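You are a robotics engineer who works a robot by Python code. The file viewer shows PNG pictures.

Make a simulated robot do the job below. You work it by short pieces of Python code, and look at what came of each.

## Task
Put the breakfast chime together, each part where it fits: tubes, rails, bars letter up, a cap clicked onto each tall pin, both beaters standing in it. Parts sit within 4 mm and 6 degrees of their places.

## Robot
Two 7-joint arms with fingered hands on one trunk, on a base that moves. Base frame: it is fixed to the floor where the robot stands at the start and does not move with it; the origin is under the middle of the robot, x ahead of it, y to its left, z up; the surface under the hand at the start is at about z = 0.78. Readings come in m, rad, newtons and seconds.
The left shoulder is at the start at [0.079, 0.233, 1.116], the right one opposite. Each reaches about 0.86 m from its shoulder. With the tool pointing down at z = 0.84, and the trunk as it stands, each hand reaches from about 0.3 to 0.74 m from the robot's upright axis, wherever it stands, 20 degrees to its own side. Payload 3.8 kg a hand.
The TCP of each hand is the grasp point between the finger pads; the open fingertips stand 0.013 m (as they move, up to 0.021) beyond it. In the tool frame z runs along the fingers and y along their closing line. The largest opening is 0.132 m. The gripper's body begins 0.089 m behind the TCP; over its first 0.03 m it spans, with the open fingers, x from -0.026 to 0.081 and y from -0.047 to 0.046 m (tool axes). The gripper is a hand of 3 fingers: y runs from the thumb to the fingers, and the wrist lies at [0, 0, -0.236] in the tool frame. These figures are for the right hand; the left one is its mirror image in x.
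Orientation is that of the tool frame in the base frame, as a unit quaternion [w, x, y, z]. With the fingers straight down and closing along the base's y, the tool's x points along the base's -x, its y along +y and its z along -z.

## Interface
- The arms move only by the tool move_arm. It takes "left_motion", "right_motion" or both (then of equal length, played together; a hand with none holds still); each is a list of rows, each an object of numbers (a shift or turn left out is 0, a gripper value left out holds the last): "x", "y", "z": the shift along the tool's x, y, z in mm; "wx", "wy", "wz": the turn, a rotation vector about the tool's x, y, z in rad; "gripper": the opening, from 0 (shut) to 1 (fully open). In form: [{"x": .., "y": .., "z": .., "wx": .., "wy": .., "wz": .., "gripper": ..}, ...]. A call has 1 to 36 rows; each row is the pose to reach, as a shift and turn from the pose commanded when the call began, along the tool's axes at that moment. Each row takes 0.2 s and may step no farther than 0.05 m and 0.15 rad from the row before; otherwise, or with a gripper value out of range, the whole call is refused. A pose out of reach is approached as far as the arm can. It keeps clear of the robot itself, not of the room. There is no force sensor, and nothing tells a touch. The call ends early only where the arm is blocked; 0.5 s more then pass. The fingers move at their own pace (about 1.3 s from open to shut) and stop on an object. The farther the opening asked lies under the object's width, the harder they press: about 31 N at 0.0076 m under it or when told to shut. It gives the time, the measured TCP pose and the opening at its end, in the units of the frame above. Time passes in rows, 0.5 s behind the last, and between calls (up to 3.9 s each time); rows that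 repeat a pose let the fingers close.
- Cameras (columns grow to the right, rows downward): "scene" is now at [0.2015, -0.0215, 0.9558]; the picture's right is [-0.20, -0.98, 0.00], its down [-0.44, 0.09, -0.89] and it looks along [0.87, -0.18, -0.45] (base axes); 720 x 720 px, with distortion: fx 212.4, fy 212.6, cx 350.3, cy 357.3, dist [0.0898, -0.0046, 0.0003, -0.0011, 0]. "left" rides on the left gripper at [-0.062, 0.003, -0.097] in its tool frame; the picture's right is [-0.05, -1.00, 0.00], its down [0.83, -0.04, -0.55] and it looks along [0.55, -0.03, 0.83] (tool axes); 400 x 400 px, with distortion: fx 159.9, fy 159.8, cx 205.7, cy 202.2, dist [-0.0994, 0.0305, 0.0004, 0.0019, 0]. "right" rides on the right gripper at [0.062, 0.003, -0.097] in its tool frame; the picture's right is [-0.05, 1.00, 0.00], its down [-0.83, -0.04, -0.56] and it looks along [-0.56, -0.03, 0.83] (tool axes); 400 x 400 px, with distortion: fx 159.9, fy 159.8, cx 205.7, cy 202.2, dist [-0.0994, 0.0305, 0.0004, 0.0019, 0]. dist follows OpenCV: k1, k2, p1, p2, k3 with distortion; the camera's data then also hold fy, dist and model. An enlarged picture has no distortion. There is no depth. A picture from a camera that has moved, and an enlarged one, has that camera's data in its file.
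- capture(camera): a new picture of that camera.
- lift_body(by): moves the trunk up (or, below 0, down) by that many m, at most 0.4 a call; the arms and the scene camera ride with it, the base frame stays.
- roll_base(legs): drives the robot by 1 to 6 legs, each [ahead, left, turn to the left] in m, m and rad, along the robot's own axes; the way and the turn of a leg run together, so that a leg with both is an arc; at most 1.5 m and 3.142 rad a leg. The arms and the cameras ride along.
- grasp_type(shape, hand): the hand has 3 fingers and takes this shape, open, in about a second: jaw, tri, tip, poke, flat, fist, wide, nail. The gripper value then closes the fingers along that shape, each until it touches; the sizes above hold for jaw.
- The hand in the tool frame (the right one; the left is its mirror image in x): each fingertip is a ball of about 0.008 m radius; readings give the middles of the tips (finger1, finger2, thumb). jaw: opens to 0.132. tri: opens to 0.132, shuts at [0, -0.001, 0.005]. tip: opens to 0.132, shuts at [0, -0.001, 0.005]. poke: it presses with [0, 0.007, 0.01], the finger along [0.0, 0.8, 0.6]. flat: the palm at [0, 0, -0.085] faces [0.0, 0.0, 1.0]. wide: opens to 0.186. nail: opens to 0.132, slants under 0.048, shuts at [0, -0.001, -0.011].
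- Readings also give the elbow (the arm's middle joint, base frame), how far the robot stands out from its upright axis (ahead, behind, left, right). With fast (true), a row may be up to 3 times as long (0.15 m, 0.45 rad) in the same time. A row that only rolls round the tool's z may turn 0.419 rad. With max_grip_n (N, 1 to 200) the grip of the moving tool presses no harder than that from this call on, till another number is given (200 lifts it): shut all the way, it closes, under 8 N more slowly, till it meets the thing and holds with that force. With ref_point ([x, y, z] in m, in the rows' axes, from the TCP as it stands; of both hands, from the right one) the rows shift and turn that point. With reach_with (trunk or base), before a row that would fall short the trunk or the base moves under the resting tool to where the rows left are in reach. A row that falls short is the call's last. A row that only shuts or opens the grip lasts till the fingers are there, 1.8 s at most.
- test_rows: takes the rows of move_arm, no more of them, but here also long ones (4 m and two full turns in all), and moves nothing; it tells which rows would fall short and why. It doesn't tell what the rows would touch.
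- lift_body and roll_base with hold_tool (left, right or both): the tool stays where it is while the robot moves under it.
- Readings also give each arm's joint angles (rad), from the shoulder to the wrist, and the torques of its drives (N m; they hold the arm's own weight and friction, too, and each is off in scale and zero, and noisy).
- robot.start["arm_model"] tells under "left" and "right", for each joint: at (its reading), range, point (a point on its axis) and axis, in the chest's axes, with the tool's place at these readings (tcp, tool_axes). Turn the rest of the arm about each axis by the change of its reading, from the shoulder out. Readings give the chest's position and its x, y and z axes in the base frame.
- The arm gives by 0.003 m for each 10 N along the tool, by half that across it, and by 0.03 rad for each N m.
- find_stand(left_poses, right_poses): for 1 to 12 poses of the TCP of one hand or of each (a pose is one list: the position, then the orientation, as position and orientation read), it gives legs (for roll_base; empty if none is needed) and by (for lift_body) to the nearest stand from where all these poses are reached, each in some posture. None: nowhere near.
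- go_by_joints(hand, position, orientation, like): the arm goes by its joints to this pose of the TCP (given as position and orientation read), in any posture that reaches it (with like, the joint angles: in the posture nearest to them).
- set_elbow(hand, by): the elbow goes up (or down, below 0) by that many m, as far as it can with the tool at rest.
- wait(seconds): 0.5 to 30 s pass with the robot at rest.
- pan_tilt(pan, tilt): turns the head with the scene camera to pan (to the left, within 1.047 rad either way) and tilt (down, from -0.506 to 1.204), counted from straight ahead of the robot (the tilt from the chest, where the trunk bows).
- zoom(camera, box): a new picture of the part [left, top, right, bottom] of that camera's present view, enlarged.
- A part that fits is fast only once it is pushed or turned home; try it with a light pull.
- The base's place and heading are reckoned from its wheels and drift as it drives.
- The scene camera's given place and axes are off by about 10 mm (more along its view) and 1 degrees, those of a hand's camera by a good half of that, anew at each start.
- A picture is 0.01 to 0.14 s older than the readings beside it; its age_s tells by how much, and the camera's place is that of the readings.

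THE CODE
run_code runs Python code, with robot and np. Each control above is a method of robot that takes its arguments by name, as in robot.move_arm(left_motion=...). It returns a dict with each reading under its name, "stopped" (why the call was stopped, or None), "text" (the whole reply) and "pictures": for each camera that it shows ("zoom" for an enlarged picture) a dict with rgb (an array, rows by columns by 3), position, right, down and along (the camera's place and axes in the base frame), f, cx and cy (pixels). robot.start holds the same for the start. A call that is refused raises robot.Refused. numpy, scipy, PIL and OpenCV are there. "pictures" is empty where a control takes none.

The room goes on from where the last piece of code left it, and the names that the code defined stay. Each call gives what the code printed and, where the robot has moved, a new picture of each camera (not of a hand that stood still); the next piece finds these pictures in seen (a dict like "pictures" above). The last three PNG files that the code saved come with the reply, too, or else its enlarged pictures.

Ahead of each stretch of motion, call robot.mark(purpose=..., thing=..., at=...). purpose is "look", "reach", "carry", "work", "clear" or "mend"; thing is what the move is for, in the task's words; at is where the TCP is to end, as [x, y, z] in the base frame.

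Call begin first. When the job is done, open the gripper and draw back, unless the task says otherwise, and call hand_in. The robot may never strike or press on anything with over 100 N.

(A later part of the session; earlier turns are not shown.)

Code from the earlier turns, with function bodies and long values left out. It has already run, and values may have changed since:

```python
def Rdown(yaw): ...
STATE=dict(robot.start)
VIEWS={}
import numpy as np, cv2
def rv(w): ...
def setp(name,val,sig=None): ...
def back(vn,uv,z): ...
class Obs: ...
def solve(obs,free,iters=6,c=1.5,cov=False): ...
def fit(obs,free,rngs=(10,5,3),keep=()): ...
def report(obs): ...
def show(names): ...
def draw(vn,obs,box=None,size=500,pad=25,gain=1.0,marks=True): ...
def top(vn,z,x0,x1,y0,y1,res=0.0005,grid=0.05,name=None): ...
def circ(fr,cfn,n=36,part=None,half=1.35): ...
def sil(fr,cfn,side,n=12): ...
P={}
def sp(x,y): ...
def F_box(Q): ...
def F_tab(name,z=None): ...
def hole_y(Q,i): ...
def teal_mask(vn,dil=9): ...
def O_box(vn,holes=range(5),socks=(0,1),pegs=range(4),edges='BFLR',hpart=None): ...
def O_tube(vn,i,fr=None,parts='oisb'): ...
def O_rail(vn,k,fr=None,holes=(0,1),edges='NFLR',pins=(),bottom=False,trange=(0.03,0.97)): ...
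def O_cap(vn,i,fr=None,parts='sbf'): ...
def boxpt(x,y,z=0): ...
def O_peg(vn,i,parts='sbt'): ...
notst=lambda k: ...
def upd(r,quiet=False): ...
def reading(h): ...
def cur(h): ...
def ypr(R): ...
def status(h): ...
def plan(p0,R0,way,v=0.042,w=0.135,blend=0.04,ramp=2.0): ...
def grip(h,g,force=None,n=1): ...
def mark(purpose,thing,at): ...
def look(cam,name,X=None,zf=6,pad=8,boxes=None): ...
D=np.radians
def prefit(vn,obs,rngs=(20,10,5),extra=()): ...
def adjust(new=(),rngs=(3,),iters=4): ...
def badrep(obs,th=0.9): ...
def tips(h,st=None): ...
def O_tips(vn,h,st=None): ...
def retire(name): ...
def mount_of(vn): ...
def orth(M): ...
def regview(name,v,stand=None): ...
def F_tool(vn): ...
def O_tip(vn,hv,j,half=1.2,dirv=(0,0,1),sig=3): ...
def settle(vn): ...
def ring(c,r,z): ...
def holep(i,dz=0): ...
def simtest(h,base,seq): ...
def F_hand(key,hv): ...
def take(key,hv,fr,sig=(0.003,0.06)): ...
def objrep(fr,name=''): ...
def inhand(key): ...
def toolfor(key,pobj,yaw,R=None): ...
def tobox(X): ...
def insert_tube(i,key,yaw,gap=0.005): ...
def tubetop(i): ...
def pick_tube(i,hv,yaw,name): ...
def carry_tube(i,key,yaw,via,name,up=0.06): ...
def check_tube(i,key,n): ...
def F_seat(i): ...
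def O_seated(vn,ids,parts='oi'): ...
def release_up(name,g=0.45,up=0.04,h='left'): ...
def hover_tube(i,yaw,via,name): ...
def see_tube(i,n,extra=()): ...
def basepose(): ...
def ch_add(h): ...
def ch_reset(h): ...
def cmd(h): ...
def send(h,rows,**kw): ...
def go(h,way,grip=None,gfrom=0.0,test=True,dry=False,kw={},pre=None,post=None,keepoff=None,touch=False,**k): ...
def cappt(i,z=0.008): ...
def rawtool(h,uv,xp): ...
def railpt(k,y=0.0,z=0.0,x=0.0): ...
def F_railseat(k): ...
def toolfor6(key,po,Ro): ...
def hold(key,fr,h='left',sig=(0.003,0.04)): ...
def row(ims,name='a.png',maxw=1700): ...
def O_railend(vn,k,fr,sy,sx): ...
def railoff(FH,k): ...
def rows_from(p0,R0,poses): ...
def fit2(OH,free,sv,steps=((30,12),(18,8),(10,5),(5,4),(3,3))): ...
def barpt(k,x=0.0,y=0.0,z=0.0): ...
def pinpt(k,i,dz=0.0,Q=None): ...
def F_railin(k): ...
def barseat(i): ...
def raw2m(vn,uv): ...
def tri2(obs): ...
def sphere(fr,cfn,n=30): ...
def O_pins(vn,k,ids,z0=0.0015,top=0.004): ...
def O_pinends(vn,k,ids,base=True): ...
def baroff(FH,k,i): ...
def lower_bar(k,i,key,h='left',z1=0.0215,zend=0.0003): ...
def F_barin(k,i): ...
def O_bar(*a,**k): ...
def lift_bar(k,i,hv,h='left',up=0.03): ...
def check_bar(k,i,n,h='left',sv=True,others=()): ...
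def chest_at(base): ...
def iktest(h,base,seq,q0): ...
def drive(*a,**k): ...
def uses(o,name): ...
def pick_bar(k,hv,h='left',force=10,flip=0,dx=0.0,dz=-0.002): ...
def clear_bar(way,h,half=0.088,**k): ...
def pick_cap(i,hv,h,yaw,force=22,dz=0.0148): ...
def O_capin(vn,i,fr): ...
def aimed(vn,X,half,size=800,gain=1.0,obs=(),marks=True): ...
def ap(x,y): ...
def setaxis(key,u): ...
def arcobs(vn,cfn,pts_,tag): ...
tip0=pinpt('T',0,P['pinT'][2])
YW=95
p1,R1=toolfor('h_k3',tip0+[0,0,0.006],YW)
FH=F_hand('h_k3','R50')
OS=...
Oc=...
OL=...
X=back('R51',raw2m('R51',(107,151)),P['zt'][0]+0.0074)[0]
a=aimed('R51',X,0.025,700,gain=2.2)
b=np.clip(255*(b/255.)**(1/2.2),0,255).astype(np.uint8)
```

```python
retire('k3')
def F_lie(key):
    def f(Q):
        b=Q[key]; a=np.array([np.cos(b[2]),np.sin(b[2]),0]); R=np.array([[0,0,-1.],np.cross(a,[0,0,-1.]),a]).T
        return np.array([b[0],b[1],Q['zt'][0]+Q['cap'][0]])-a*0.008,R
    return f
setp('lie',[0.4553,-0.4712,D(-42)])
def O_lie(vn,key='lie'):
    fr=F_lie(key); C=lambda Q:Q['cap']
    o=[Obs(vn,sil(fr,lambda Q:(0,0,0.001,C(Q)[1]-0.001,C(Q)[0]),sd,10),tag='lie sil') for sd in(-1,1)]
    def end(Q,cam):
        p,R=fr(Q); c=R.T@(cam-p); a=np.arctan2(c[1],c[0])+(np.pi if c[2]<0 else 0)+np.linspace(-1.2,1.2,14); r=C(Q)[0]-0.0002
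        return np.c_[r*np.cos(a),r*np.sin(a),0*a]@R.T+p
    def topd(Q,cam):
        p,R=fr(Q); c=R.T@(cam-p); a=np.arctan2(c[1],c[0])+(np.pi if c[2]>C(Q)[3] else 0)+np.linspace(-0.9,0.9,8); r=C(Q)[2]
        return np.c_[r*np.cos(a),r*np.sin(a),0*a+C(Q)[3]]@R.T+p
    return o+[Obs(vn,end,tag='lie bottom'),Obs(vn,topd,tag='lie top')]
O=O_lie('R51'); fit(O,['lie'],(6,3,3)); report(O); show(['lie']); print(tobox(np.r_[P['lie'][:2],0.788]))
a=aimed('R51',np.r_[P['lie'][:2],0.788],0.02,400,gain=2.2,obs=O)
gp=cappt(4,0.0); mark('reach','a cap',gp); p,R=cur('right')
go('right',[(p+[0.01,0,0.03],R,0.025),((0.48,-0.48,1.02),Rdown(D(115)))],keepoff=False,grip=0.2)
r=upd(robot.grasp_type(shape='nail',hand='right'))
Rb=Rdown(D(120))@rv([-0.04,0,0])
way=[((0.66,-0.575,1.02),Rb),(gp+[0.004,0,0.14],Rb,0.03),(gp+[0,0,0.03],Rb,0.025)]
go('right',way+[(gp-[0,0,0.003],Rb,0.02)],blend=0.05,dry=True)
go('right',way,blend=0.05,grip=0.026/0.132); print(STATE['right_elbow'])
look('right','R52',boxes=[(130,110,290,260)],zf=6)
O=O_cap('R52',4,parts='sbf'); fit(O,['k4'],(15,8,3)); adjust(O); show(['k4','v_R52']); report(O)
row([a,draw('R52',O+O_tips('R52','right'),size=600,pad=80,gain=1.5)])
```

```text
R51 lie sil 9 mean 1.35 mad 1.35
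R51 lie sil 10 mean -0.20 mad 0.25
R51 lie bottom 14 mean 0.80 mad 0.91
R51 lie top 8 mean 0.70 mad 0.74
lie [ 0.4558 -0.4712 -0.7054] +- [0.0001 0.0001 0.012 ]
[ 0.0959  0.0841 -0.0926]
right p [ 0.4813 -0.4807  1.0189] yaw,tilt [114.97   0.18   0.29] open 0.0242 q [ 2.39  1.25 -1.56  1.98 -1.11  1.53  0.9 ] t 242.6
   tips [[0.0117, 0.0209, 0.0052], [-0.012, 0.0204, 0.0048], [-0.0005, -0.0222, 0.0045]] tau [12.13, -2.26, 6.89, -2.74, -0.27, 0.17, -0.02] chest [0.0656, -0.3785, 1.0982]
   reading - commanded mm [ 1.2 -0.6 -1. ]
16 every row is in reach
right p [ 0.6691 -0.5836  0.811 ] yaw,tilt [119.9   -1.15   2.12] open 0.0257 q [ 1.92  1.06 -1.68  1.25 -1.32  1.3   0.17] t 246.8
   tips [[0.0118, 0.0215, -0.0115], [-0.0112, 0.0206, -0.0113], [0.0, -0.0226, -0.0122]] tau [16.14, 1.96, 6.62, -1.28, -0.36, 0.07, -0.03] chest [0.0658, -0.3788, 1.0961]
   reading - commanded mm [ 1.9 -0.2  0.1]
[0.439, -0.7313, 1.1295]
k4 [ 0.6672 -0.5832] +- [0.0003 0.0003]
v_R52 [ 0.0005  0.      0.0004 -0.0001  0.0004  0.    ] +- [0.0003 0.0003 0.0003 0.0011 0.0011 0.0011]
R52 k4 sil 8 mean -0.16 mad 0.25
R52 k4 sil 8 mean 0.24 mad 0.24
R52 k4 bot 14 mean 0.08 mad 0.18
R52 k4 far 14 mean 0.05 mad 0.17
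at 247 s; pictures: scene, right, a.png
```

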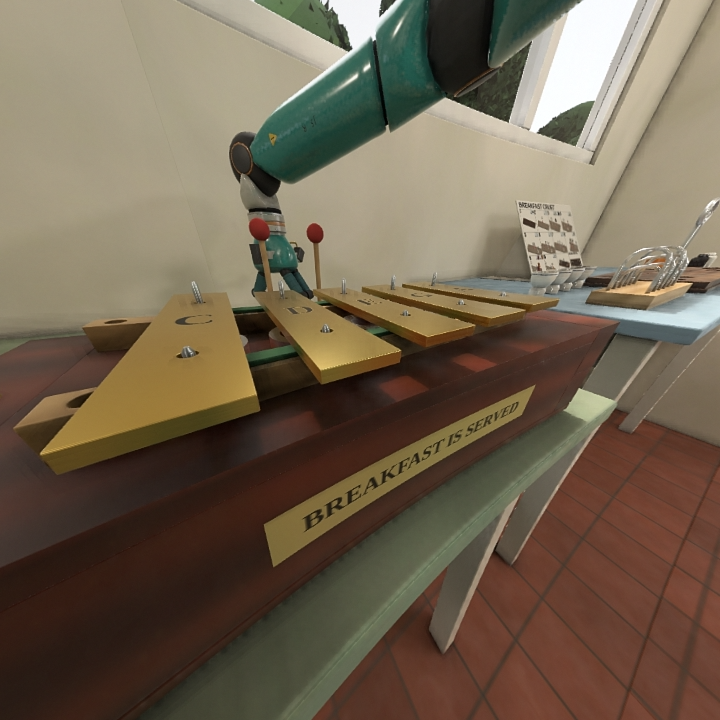

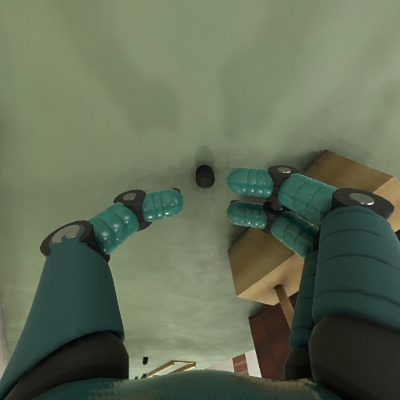

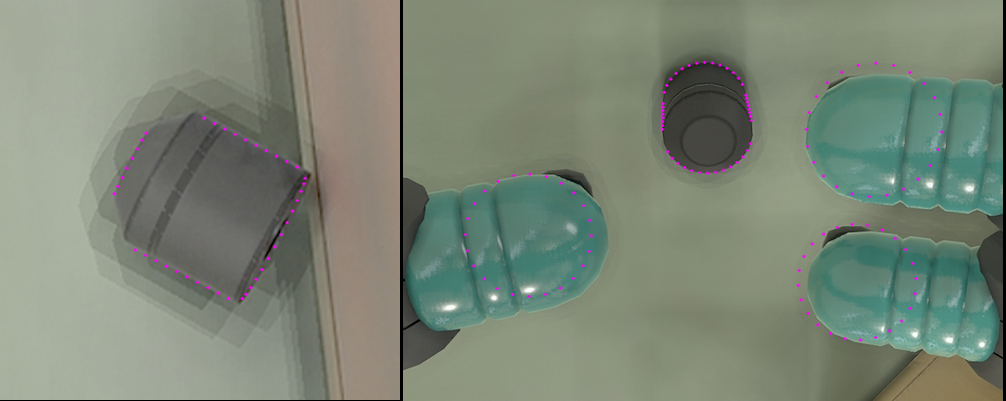

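```python
import inspect
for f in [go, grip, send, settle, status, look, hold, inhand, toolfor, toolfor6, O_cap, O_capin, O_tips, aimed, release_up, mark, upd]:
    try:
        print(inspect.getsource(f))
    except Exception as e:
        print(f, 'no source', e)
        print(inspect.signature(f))
status('right'); status('left')
```

```text
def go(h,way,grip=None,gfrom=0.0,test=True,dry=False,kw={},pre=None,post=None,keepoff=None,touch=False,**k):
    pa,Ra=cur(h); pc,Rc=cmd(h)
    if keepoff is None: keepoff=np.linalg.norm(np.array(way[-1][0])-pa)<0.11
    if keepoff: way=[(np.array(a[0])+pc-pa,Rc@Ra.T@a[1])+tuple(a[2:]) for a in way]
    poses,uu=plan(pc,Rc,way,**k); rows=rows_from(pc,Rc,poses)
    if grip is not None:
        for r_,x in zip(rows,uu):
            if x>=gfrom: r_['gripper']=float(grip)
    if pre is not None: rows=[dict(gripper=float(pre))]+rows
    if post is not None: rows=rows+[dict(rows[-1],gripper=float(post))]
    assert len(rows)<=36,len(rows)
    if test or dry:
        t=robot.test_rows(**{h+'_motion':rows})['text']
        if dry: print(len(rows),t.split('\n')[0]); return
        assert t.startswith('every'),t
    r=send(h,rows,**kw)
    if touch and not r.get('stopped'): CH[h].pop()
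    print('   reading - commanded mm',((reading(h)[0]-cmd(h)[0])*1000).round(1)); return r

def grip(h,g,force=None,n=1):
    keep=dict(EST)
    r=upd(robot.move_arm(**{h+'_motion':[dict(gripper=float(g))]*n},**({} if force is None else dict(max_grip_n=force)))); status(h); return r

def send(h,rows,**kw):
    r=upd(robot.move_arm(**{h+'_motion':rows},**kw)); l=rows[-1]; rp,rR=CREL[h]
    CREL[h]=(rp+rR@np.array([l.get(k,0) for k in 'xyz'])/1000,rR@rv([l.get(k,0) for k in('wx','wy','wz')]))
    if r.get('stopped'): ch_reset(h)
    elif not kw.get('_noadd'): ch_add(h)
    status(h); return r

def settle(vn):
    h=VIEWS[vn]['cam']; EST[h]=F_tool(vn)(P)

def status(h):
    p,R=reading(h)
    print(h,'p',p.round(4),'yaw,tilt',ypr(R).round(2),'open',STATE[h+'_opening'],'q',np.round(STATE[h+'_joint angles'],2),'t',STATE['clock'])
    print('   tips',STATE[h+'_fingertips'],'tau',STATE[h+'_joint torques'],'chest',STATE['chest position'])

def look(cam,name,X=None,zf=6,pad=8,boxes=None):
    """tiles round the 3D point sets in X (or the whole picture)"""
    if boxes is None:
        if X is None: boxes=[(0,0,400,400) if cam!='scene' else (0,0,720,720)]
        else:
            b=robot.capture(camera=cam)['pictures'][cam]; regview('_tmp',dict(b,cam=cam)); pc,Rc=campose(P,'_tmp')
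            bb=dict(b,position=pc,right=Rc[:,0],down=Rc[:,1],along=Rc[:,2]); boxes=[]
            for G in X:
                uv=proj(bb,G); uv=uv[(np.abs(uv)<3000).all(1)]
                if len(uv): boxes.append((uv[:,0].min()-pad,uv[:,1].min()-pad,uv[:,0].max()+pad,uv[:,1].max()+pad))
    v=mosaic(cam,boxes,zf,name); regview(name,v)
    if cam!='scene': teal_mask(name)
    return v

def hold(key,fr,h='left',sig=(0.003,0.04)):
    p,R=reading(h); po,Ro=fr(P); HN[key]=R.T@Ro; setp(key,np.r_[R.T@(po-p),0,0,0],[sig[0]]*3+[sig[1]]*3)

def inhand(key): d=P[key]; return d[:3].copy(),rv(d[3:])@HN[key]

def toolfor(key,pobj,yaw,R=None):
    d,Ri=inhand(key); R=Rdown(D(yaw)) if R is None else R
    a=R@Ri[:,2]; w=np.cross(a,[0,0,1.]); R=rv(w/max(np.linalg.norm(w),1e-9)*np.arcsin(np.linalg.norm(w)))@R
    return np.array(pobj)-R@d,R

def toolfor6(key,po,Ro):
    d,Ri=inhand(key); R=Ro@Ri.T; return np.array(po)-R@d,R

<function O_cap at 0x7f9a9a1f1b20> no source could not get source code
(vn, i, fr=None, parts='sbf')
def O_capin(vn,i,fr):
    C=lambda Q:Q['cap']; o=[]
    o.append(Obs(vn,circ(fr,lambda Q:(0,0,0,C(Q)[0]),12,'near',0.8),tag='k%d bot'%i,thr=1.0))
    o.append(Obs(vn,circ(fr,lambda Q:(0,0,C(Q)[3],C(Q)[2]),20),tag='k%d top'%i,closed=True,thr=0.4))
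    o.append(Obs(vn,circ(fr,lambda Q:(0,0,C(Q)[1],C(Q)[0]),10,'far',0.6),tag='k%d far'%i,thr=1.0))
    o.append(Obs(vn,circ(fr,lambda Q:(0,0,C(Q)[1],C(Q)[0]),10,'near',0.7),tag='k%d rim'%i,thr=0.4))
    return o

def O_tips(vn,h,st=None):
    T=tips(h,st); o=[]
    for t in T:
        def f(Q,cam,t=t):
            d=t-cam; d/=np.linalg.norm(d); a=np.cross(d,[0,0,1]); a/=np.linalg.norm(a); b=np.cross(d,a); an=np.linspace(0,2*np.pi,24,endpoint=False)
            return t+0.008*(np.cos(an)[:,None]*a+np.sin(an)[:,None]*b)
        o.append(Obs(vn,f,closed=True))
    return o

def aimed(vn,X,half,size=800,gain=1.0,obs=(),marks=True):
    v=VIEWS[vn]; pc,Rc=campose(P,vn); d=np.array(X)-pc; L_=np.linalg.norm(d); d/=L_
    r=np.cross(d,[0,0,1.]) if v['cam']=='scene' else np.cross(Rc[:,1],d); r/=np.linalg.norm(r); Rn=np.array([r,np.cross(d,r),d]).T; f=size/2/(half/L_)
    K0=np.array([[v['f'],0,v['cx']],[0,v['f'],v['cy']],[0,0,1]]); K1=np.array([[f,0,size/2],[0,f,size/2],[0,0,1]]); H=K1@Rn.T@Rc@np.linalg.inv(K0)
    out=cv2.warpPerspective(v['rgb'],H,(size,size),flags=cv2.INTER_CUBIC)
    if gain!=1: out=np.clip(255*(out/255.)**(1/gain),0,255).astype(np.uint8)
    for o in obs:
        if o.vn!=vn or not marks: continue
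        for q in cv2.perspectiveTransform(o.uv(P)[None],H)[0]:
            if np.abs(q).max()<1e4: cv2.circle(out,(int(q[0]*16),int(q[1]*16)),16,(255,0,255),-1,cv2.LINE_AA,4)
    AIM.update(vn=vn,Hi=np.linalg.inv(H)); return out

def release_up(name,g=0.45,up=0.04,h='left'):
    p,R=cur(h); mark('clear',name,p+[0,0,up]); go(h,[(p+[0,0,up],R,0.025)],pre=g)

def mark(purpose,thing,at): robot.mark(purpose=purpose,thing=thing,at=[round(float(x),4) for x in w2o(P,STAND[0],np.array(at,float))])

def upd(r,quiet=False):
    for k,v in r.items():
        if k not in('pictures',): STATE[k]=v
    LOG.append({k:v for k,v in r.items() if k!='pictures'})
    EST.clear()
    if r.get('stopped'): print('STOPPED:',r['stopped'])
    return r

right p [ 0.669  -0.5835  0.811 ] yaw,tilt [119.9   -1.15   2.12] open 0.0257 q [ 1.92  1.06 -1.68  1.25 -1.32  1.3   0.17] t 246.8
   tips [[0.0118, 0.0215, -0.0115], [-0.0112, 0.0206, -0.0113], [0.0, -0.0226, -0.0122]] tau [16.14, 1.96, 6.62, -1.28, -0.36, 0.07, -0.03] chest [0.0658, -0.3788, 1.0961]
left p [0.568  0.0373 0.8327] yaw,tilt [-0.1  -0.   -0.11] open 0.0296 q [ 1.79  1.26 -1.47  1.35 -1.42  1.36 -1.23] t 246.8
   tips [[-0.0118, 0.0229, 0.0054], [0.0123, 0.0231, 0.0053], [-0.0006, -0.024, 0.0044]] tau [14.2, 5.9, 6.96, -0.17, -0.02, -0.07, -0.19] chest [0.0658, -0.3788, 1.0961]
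at 247 s; pictures: none, as the robot has not moved
```

```python
from PIL import Image
a=robot.capture(camera='scene')['pictures']['scene']['rgb']; b=robot.capture(camera='right')['pictures']['right']['rgb']; c=robot.capture(camera='left')['pictures']['left']['rgb']
Image.fromarray(a).resize((1000,1000),Image.LANCZOS).save('s.png')
Image.fromarray(np.hstack([b,c])).resize((1600,800),Image.LANCZOS).save('h.png')
print([k for k in P.keys() if not k.startswith('v_') ][:200])
```

```text
['st_0', 'c_left', 'c_right', 'c_scene', 'zt', 'm_corn', 'm_sock', 'm_rhR', 'm_rhL', 'm_AhR', 'm_t5', 'm_t2', 'm_trR', 'hb', 'box', 'bdim', 'hpos', 'hr', 'sock', 'pegs', 'pegd', 'tc', 'tr', 'tH', 'tb', 't0', 't1', 't2', 't3', 't4', 'cap', 'k0', 'k1', 'k2', 'rS', 'rT', 'rdS', 'rdT', 'rw', 'pinS', 'pinT', 'pinr', 'bw', 'zrack', 'bA', 'bdA', 'bD', 'bdD', 'bC', 'bdC', 'bE', 'bdE', 'bG', 'bdG', 'k3', 'k4', 't0_old0', 'tipr', 'tp_left_2_-0.0003_-0.0747_0.0044', 'tp_left_2_-0.0001_-0.0455_0.0043', 'tp_left_0_-0.0124_0.0743_0.0053', 'tp_left_0_-0.0121_0.0437_0.0060', 'tp_left_1_0.0117_0.0432_0.0058', 'tp_right_2_-0.0002_-0.0749_0.0040', 'tp_right_0_0.0113_0.0742_0.0044', 'tp_right_1_-0.0126_0.0736_0.0059', 'h_t0', 'st_A', 'seat0', 'seat1', 'seat2', 'seat3', 'seat4', 'h_t1', 'h_t2', 'h_t3', 'h_t4', 'h_rS', 'h_rT', 'h_bA', 'rinS', 'rinT', 'btd', 'ball0', 'ball1', 'binC', 'binD', 'binE', 'binG', 'binA', 'h_bD', 'st_B', 'h_bE', 'h_bG', 'h_bC', 'h_k3', 'bore', 'k3_old0', 'lie']
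at 247 s; pictures: s.png, h.png
```

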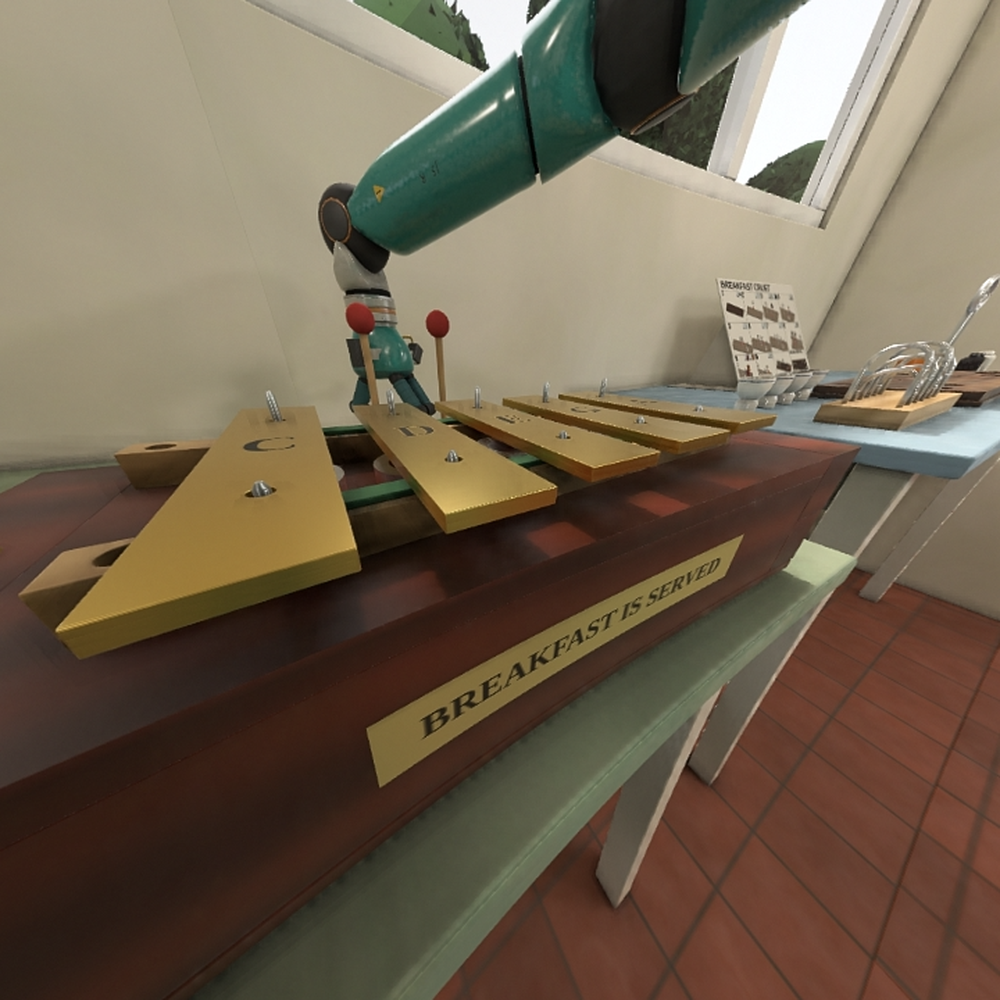

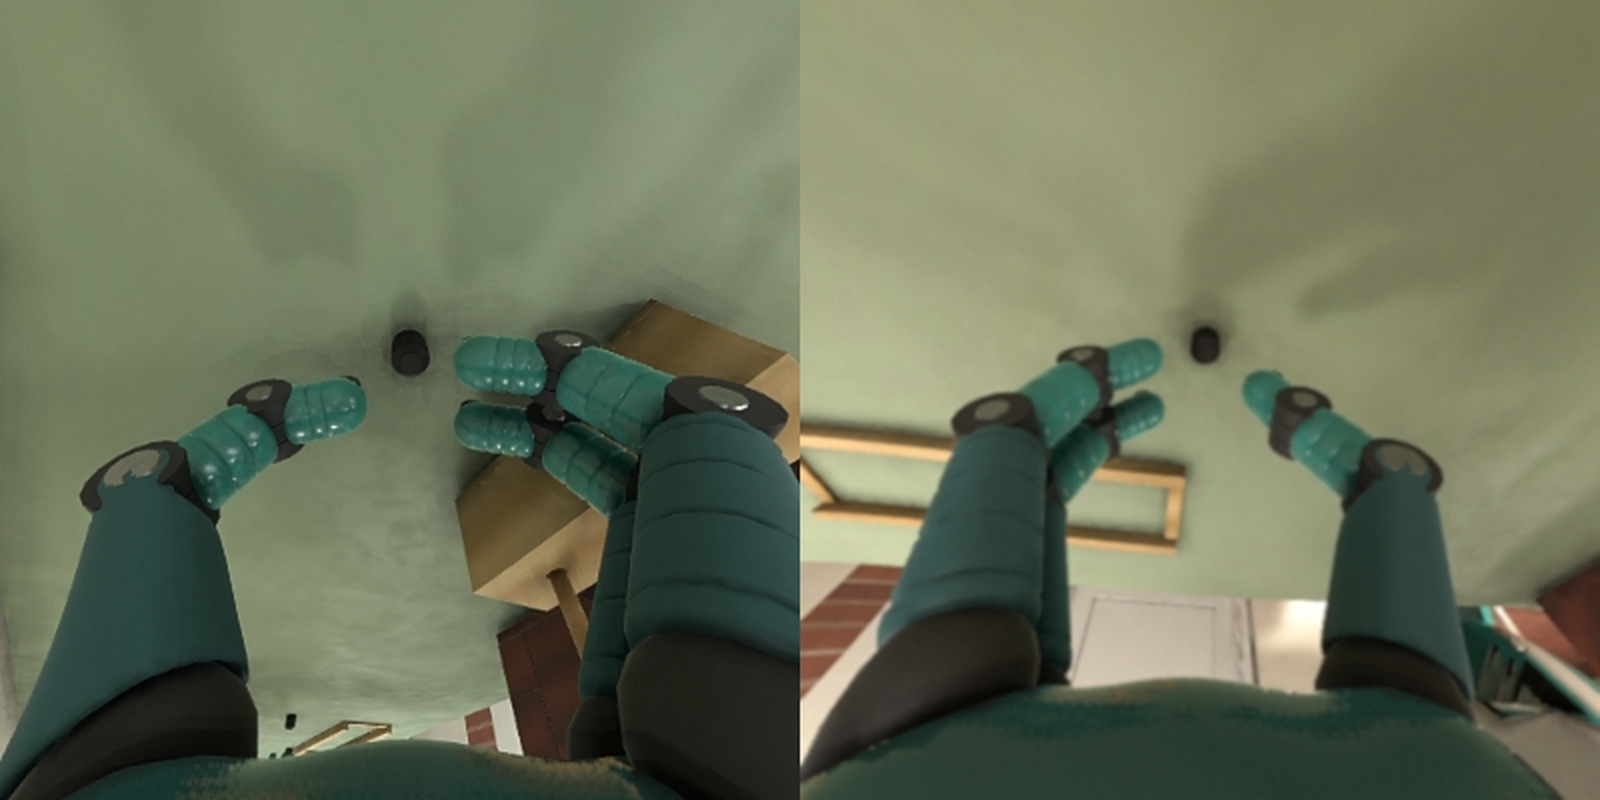

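```python
settle('R52'); p,R=cur('right'); zt=P['zt'][0]; print(P['zt'],P['k4'],p,ypr(R))
c=cappt(4,0.0); print(c, R.T@(c-p))
Rg=Rdown(D(120))@rv([-0.04,0,0])
cm=np.array(cappt(4,0.009)); 
# tip centres at tool z -0.0117 -> 9 mm over the table, cap at tool y +0.002
pg=cm-Rg@np.array([0.0003,0.002,-0.0117]); print(pg, pg[2]-zt)
mark('reach','cap',pg)
go('right',[(pg+[0,0,0.008],Rg,0.02),(pg,Rg,0.008)],blend=0.004)
look('right','R53',X=[np.array([cm+[a,b,c_] for a in(-.03,.03) for b in(-.03,.03) for c_ in(-.01,.01)])])
row([aimed('R53',cm,0.03,800,1.6)])
```

```text
[0.7808] [ 0.6672 -0.5832] [ 0.6681 -0.583   0.8105] [119.9623  -1.2367   2.1281]
[ 0.6672 -0.5832  0.7808] [-0.0003 -0.0004  0.0297]
[ 0.6684 -0.5822  0.7781] -0.0027706199163066714
right p [ 0.668  -0.5815  0.7784] yaw,tilt [119.9   -1.21   2.03] open 0.0257 q [ 1.87  1.03 -1.69  1.22 -1.34  1.25  0.16] t 248.2
   tips [[0.0118, 0.0215, -0.0115], [-0.0112, 0.0206, -0.0113], [0.0, -0.0226, -0.0122]] tau [16.17, 1.95, 6.18, -1.43, -0.41, 0.06, -0.03] chest [0.0658, -0.3788, 1.0961]
   reading - commanded mm [ 0.6  0.9 -0. ]
at 248 s; pictures: scene, right, a.png
```

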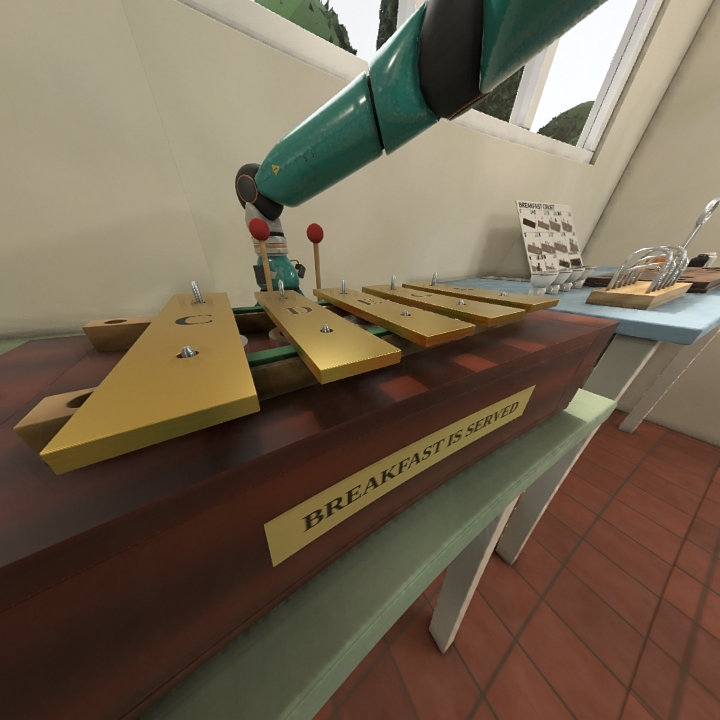

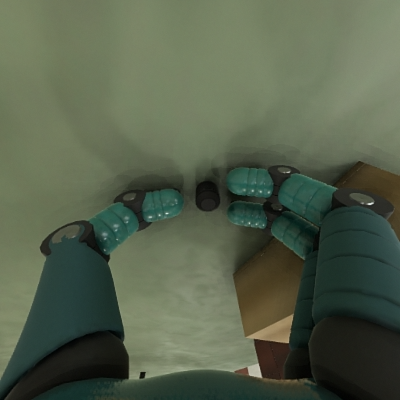

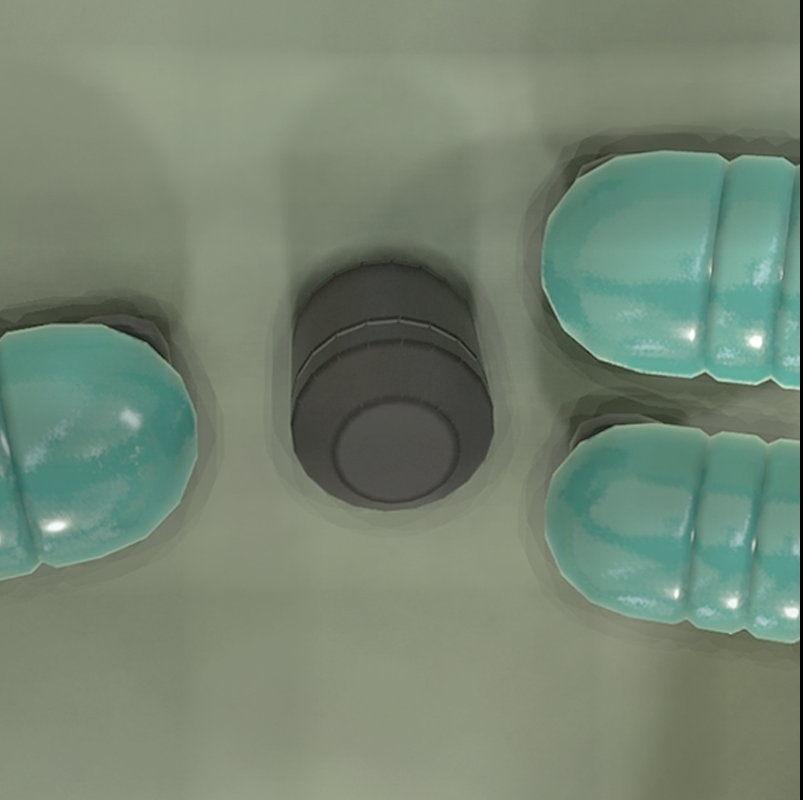

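```python
r=grip('right',0.004/0.132,force=5); print(r['text'][:600])
look('right','R54',X=[np.array([cm+[a,b,c_] for a in(-.03,.03) for b in(-.03,.03) for c_ in(-.01,.01)])])
row([aimed('R54',cm,0.03,800,1.6)])
```

```text
right p [ 0.668  -0.5815  0.7786] yaw,tilt [119.9   -1.21   2.03] open 0.0061 q [ 1.87  1.03 -1.69  1.22 -1.34  1.25  0.16] t 249.9
   tips [[0.0122, 0.0083, -0.0122], [-0.012, 0.0086, -0.0098], [0.0003, -0.0129, -0.0114]] tau [16.13, 2.13, 6.33, -1.49, -0.36, 0.09, -0.07] chest [0.0658, -0.3788, 1.0961]
clock: 249.9
left_position: [0.568, 0.0418, 0.8325]
left_orientation: [0.001, 0.0, 1.0, 0.0]
left_opening: 0.0296
left_shape: tri
left_fingertips: [[-0.0118, 0.0229, 0.0054], [0.0123, 0.0231, 0.0053], [-0.0006, -0.024, 0.0044]]
left_joint angles: [1.785, 1.26, -1.468, 1.353, -1.421, 1.361, -1.229]
left_joint torques: [14.64, 6.38, 7.02, -0.04, -0.03, -0.07, -0.19]
left_elbow: [0.284, 0.1133, 1.1257]
right_position: [0.6691, -0.5767, 0.7786]
right_orientation: [0.018, 0.866, -0.5, -0.01]
right_opening: 0.0061
right_shape: nail
right_fingertips: [[0.0122, 0.0083, -0.0122], [-0.012, 0.0086, -0.00
at 250 s; pictures: scene, right, a.png
```

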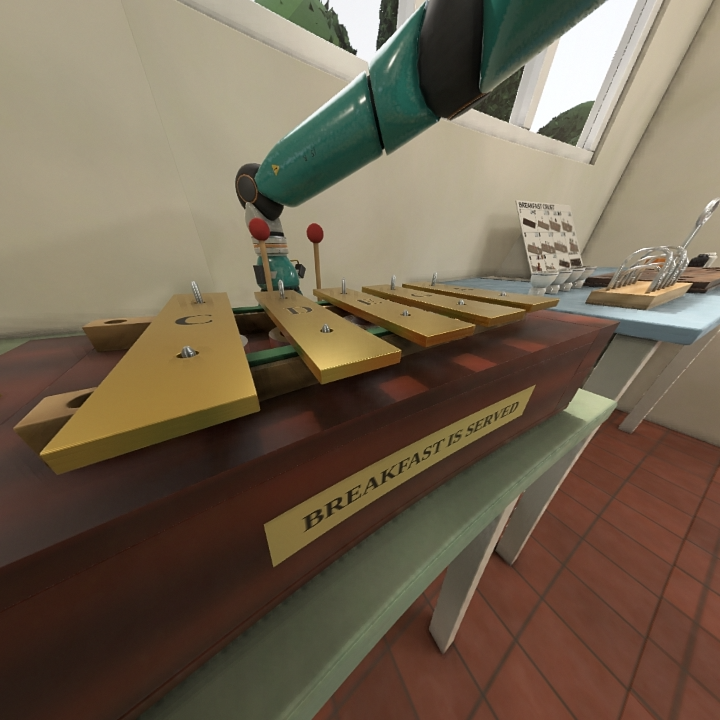

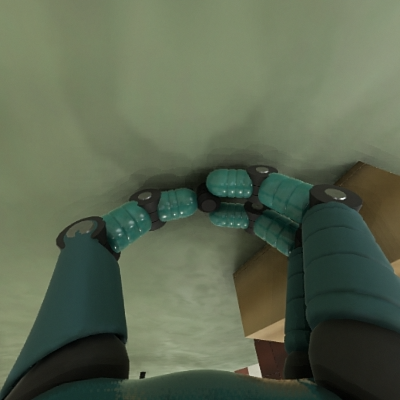

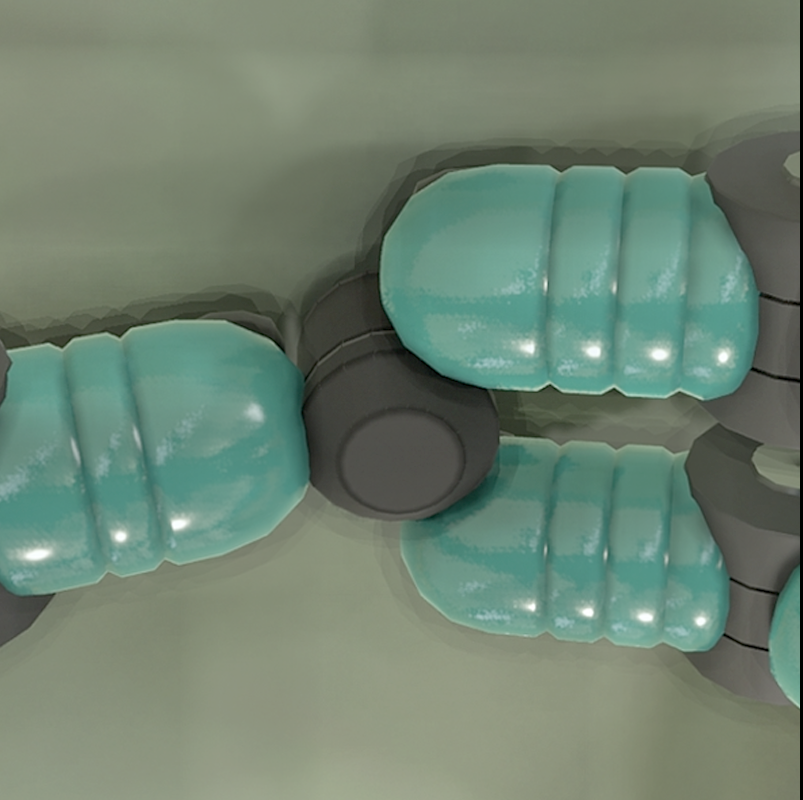

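```python
hold('h_k4',lambda Q:(np.array(cappt(4,0.0)),np.eye(3)),'right'); print(P['h_k4'])
p,R=cur('right'); mark('carry','cap',pinpt('T',1,P['pinT'][2]))
go('right',[(p+[0,0,0.03],R,0.008)])
p,R=cur('right'); d,Ri=inhand('h_k4'); cm=p+R@d+[0,0,0.009]
look('right','R55',X=[np.array([cm+[a,b,c_] for a in(-.03,.03) for b in(-.03,.03) for c_ in(-.01,.01)])])
row([aimed('R55',cm,0.03,800,1.6,obs=O_capin('R55',4,F_hand('h_k4','R55')))])
```

```text
[ 0.001   0.0017 -0.0022  0.      0.      0.    ]
right p [ 0.6683 -0.582   0.8083] yaw,tilt [119.9   -1.21   2.03] open 0.0052 q [ 1.91  1.06 -1.67  1.25 -1.33  1.3   0.17] t 251.5
   tips [[0.0121, 0.0094, -0.0105], [-0.012, 0.0086, -0.0098], [0.0003, -0.0129, -0.0114]] tau [16.62, 1.27, 6.6, -1.72, -0.31, 0.2, -0.03] chest [0.0658, -0.3788, 1.0961]
   reading - commanded mm [ 0.8  0.4 -0.1]
at 251 s; pictures: scene, right, a.png
```

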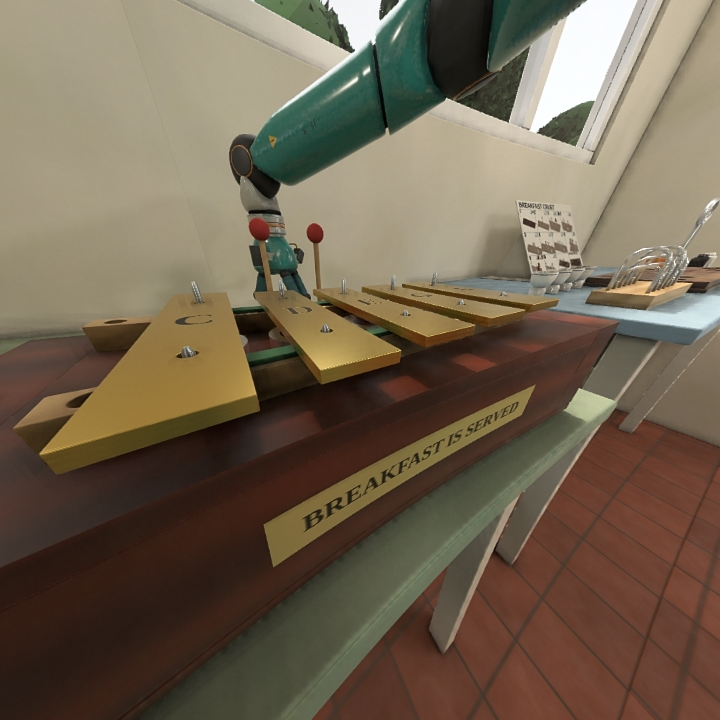

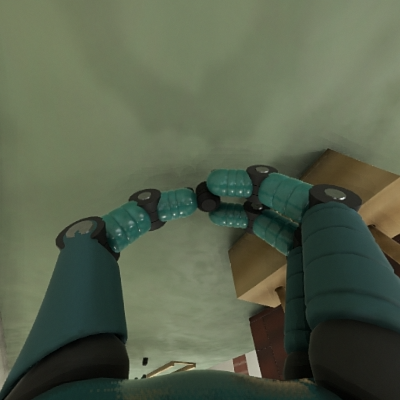

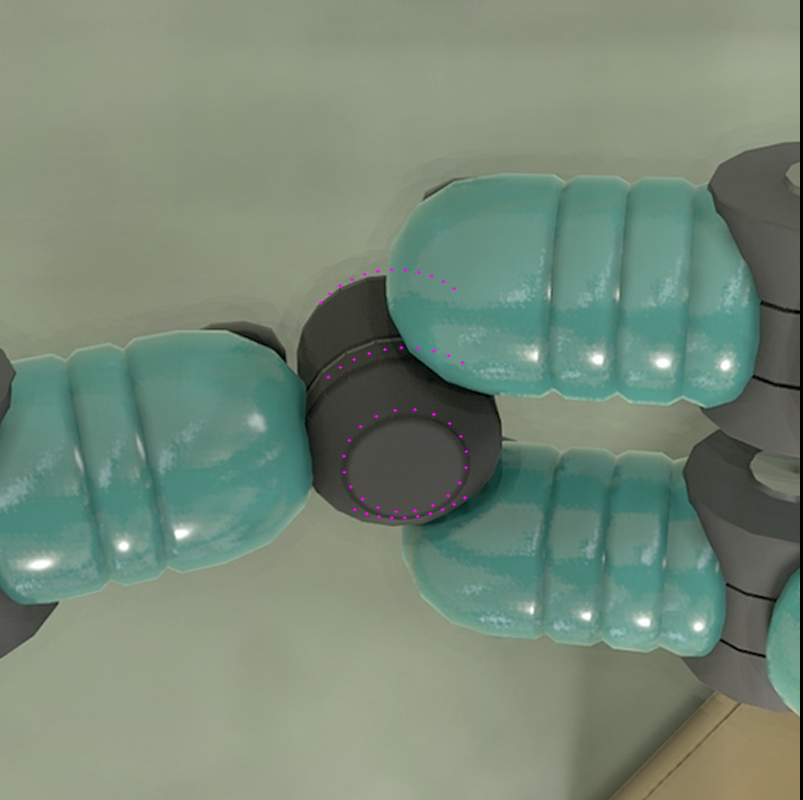

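```python
ptip=np.array(pinpt('T',1,P['pinT'][2])); print(ptip)
pt_,Rt=toolfor('h_k4',ptip+[0,0,0.012],173); print(pt_,ypr(Rt))
p,R=cur('right')
way=[(np.array([0.668,-0.578,1.005]),R),(np.array([0.46,-0.51,1.005]),Rdown(D(165))@rv([-0.04,0,0])),(pt_+[0,0,0.02],Rt,0.03),(pt_,Rt,0.02)]
go('right',way,dry=True,blend=0.05,v=0.038)
go('right',way,blend=0.05,v=0.038)
box=lambda c,a=0.03,b=0.02:np.array([np.array(c)+[i,j,k] for i in(-a,a) for j in(-a,a) for k in(-b,b)])
look('right','R56',X=[box(ptip+[0,0,0.01],0.035,0.03),box(pinpt('T',0,0.02),0.02),box(pinpt('T',2,0.02),0.02),box(pinpt('S',1,0.015),0.02)])
look('scene','S56',X=[box(ptip+[0,0,0.01],0.035,0.03),box(pinpt('T',0,0.02),0.02),box(pinpt('T',2,0.02),0.02)])
o1=O_capin('R56',4,F_hand('h_k4','R56'))+O_pins('R56','T',[0,1,2],z0=0.007); o2=O_cap('S56',4,F_hand('h_k4','R56'),parts='sb')+O_pins('S56','T',[0,1,2],z0=0.007)
row([aimed('R56',ptip+[0,0,0.01],0.035,800,1.6,obs=o1),aimed('S56',ptip+[0,0,0.01],0.035,800,1.6,obs=o2)])
```

```text
[ 0.4018 -0.4935  0.9196]
[ 0.401  -0.4918  0.9293] [173.      -2.3461   0.2488]
17 every row is in reach
right p [ 0.4015 -0.4918  0.9284] yaw,tilt [173.02  -2.37   0.61] open 0.005 q [ 2.2   1.27 -1.52  2.35 -1.29  1.42  0.2 ] t 255.2
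   tips [[0.0121, 0.0094, -0.0105], [-0.012, 0.0086, -0.0098], [0.0003, -0.0129, -0.0114]] tau [10.51, -1.1, 6.1, -1.32, -0.35, 0.07, -0.05] chest [0.0656, -0.3788, 1.0965]
   reading - commanded mm [ 0.4  0.1 -0.9]
at 255 s; pictures: scene, right, a.png
```

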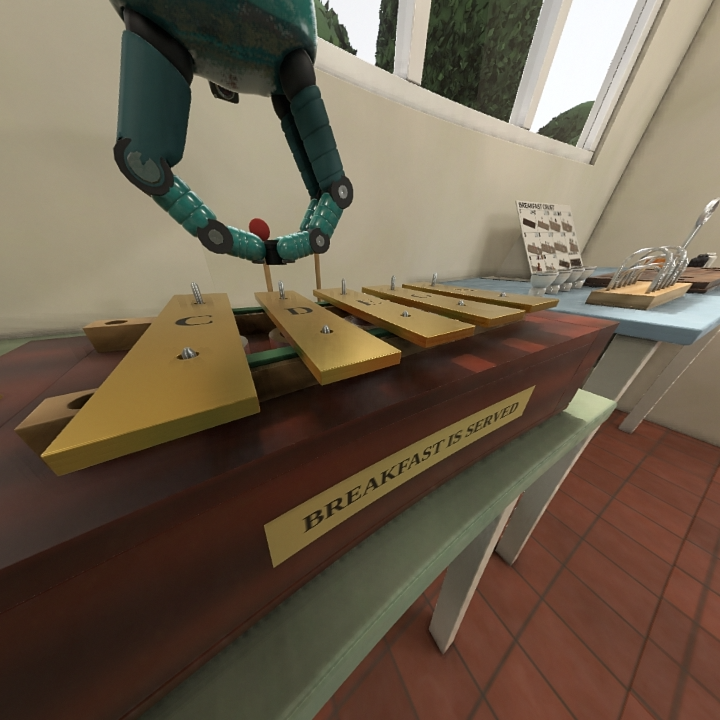

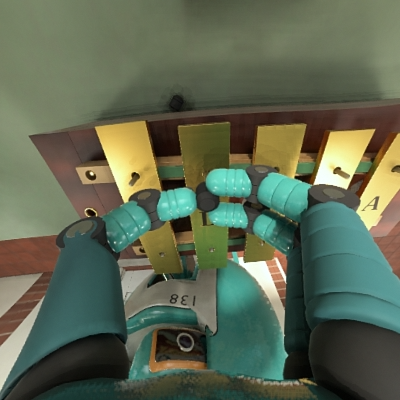

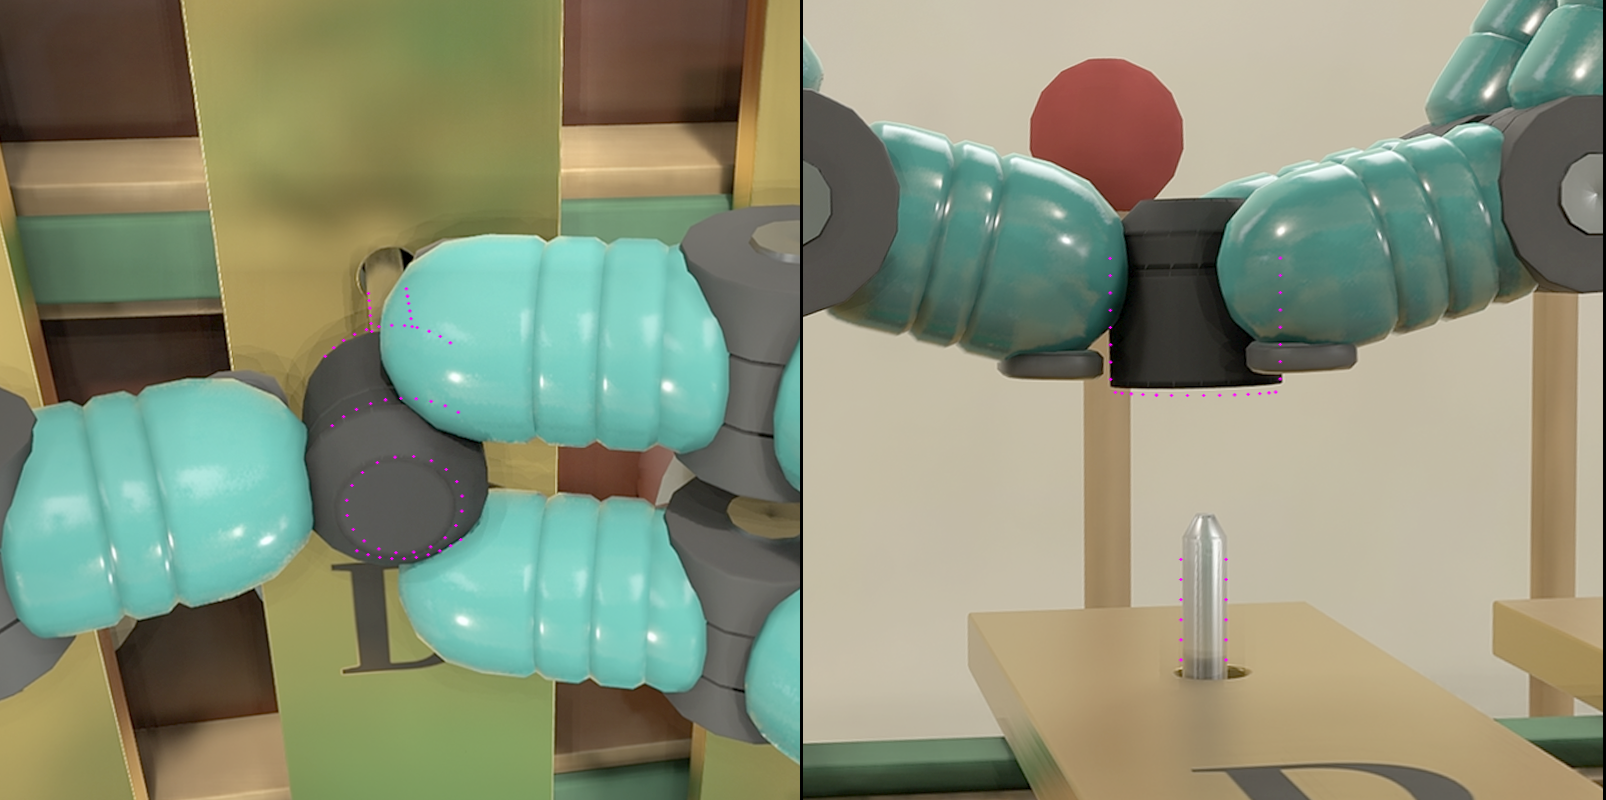

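```python
fr=F_hand('h_k4','R56')
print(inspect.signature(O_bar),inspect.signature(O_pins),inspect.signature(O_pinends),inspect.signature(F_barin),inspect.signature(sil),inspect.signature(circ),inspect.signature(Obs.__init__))
ob=O_pins('R56','T',[0,1,2],z0=0.007)+O_bar('R56','C',F_barin('C',0))+O_bar('R56','D',F_barin('D',1))+O_bar('R56','E',F_barin('E',2))
os_=O_pins('S56','T',[0,1,2],z0=0.007)+O_bar('S56','D',F_barin('D',1))
oc=O_capin('R56',4,fr)+O_cap('S56',4,fr,parts='sb')
fit(ob+os_,['v_R56','v_S56'],(8,4,3)); fit(ob+os_+oc,['v_R56','v_S56','h_k4'],(10,5,3))
report(ob+os_+oc) if False else None
print(P['v_R56']*1000,P['v_S56']*1000,P['h_k4']*1000)
pc,Rc=fr(P); print('cap-pin mm',(pc-ptip)*1000,'axis',np.degrees(Rc[:,2]))
row([aimed('R56',ptip+[0,0,0.01],0.025,800,2.2,obs=ob+oc),aimed('S56',ptip+[0,0,0.01],0.025,800,2.2,obs=os_+oc)])
```

```text
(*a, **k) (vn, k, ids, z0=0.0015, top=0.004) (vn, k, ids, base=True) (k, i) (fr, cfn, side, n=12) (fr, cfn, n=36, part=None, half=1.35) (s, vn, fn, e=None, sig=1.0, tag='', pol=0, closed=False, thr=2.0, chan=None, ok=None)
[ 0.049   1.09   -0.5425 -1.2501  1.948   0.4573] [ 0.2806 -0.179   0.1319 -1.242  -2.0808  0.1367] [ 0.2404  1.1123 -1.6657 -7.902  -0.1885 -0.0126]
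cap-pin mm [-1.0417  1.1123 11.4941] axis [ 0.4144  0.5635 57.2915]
at 255 s; pictures: a.png
```

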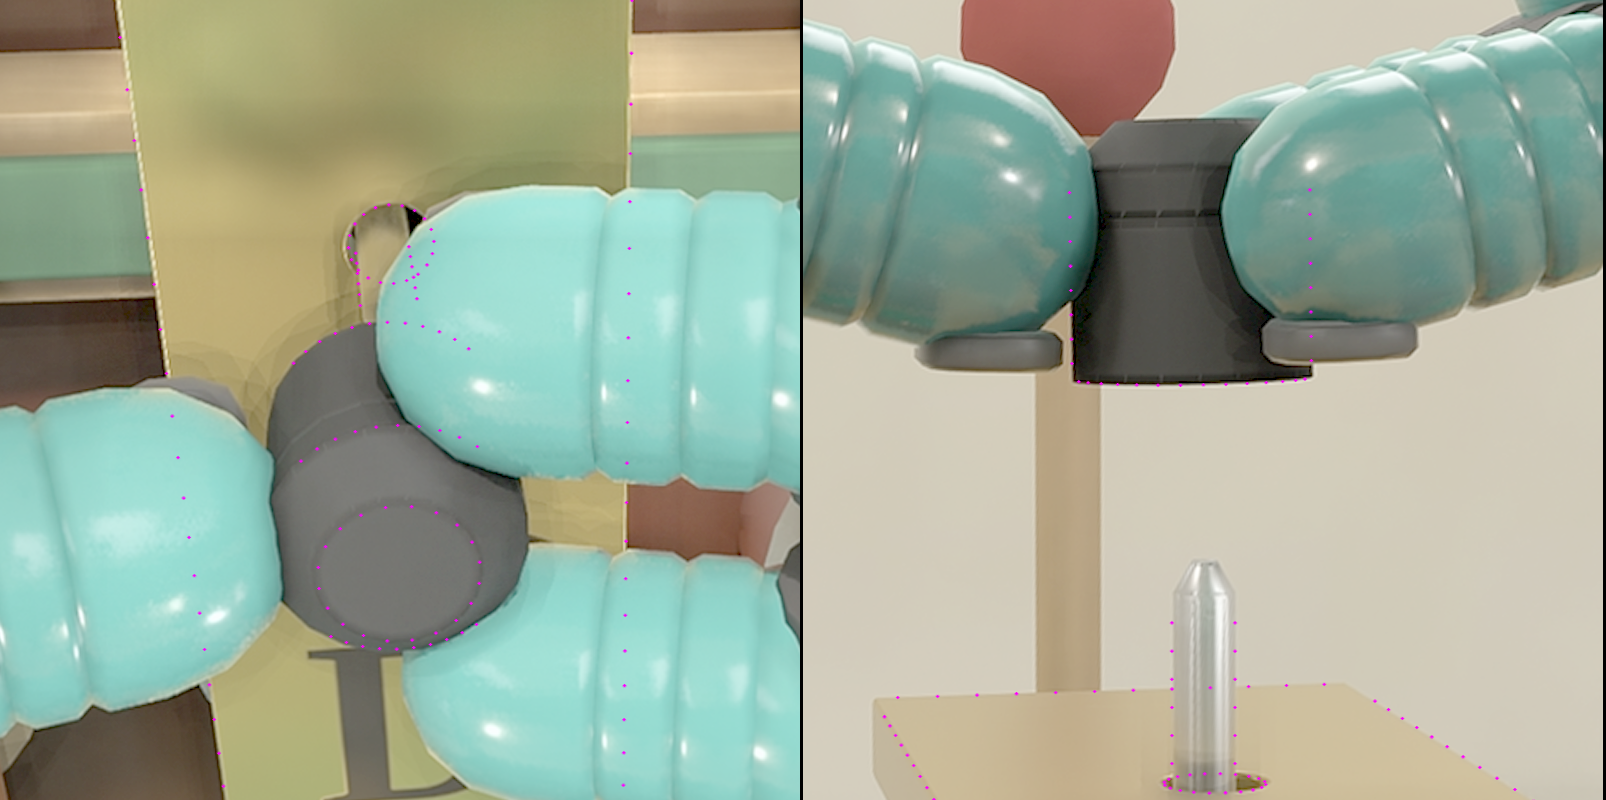

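```python
settle('R56'); p,R=cur('right'); dlt=ptip-pc
go('right',[(p+[dlt[0],dlt[1],-0.007],R,0.008),(p+dlt+[0,0,-0.006],R,0.005)],blend=0.003)
def sidelook(n,i,half=0.022,h='right',show_=True):
    pt0=np.array(pinpt('T',i,P['pinT'][2])); look('scene','S%d'%n,X=[box(pt0,0.03,0.025)])
    look(h,h[0].upper()+'%d'%n,X=[box(pt0,0.03,0.025)])
    if show_: row([aimed(h[0].upper()+'%d'%n,pt0,half,800,2.0),aimed('S%d'%n,pt0,half,800,2.0)])
sidelook(57,1)
```

```text
right p [ 0.4033 -0.4935  0.9109] yaw,tilt [173.02  -2.37   0.61] open 0.005 q [ 2.21  1.27 -1.57  2.36 -1.32  1.38  0.2 ] t 256.5
   tips [[0.0121, 0.0094, -0.0105], [-0.012, 0.0086, -0.0098], [0.0003, -0.0129, -0.0114]] tau [10.42, -1.25, 5.95, -1.6, -0.49, 0.03, -0.06] chest [0.0684, -0.3772, 1.0924]
   reading - commanded mm [ 1.1 -0.4 -0.9]
at 257 s; pictures: scene, right, a.png
```

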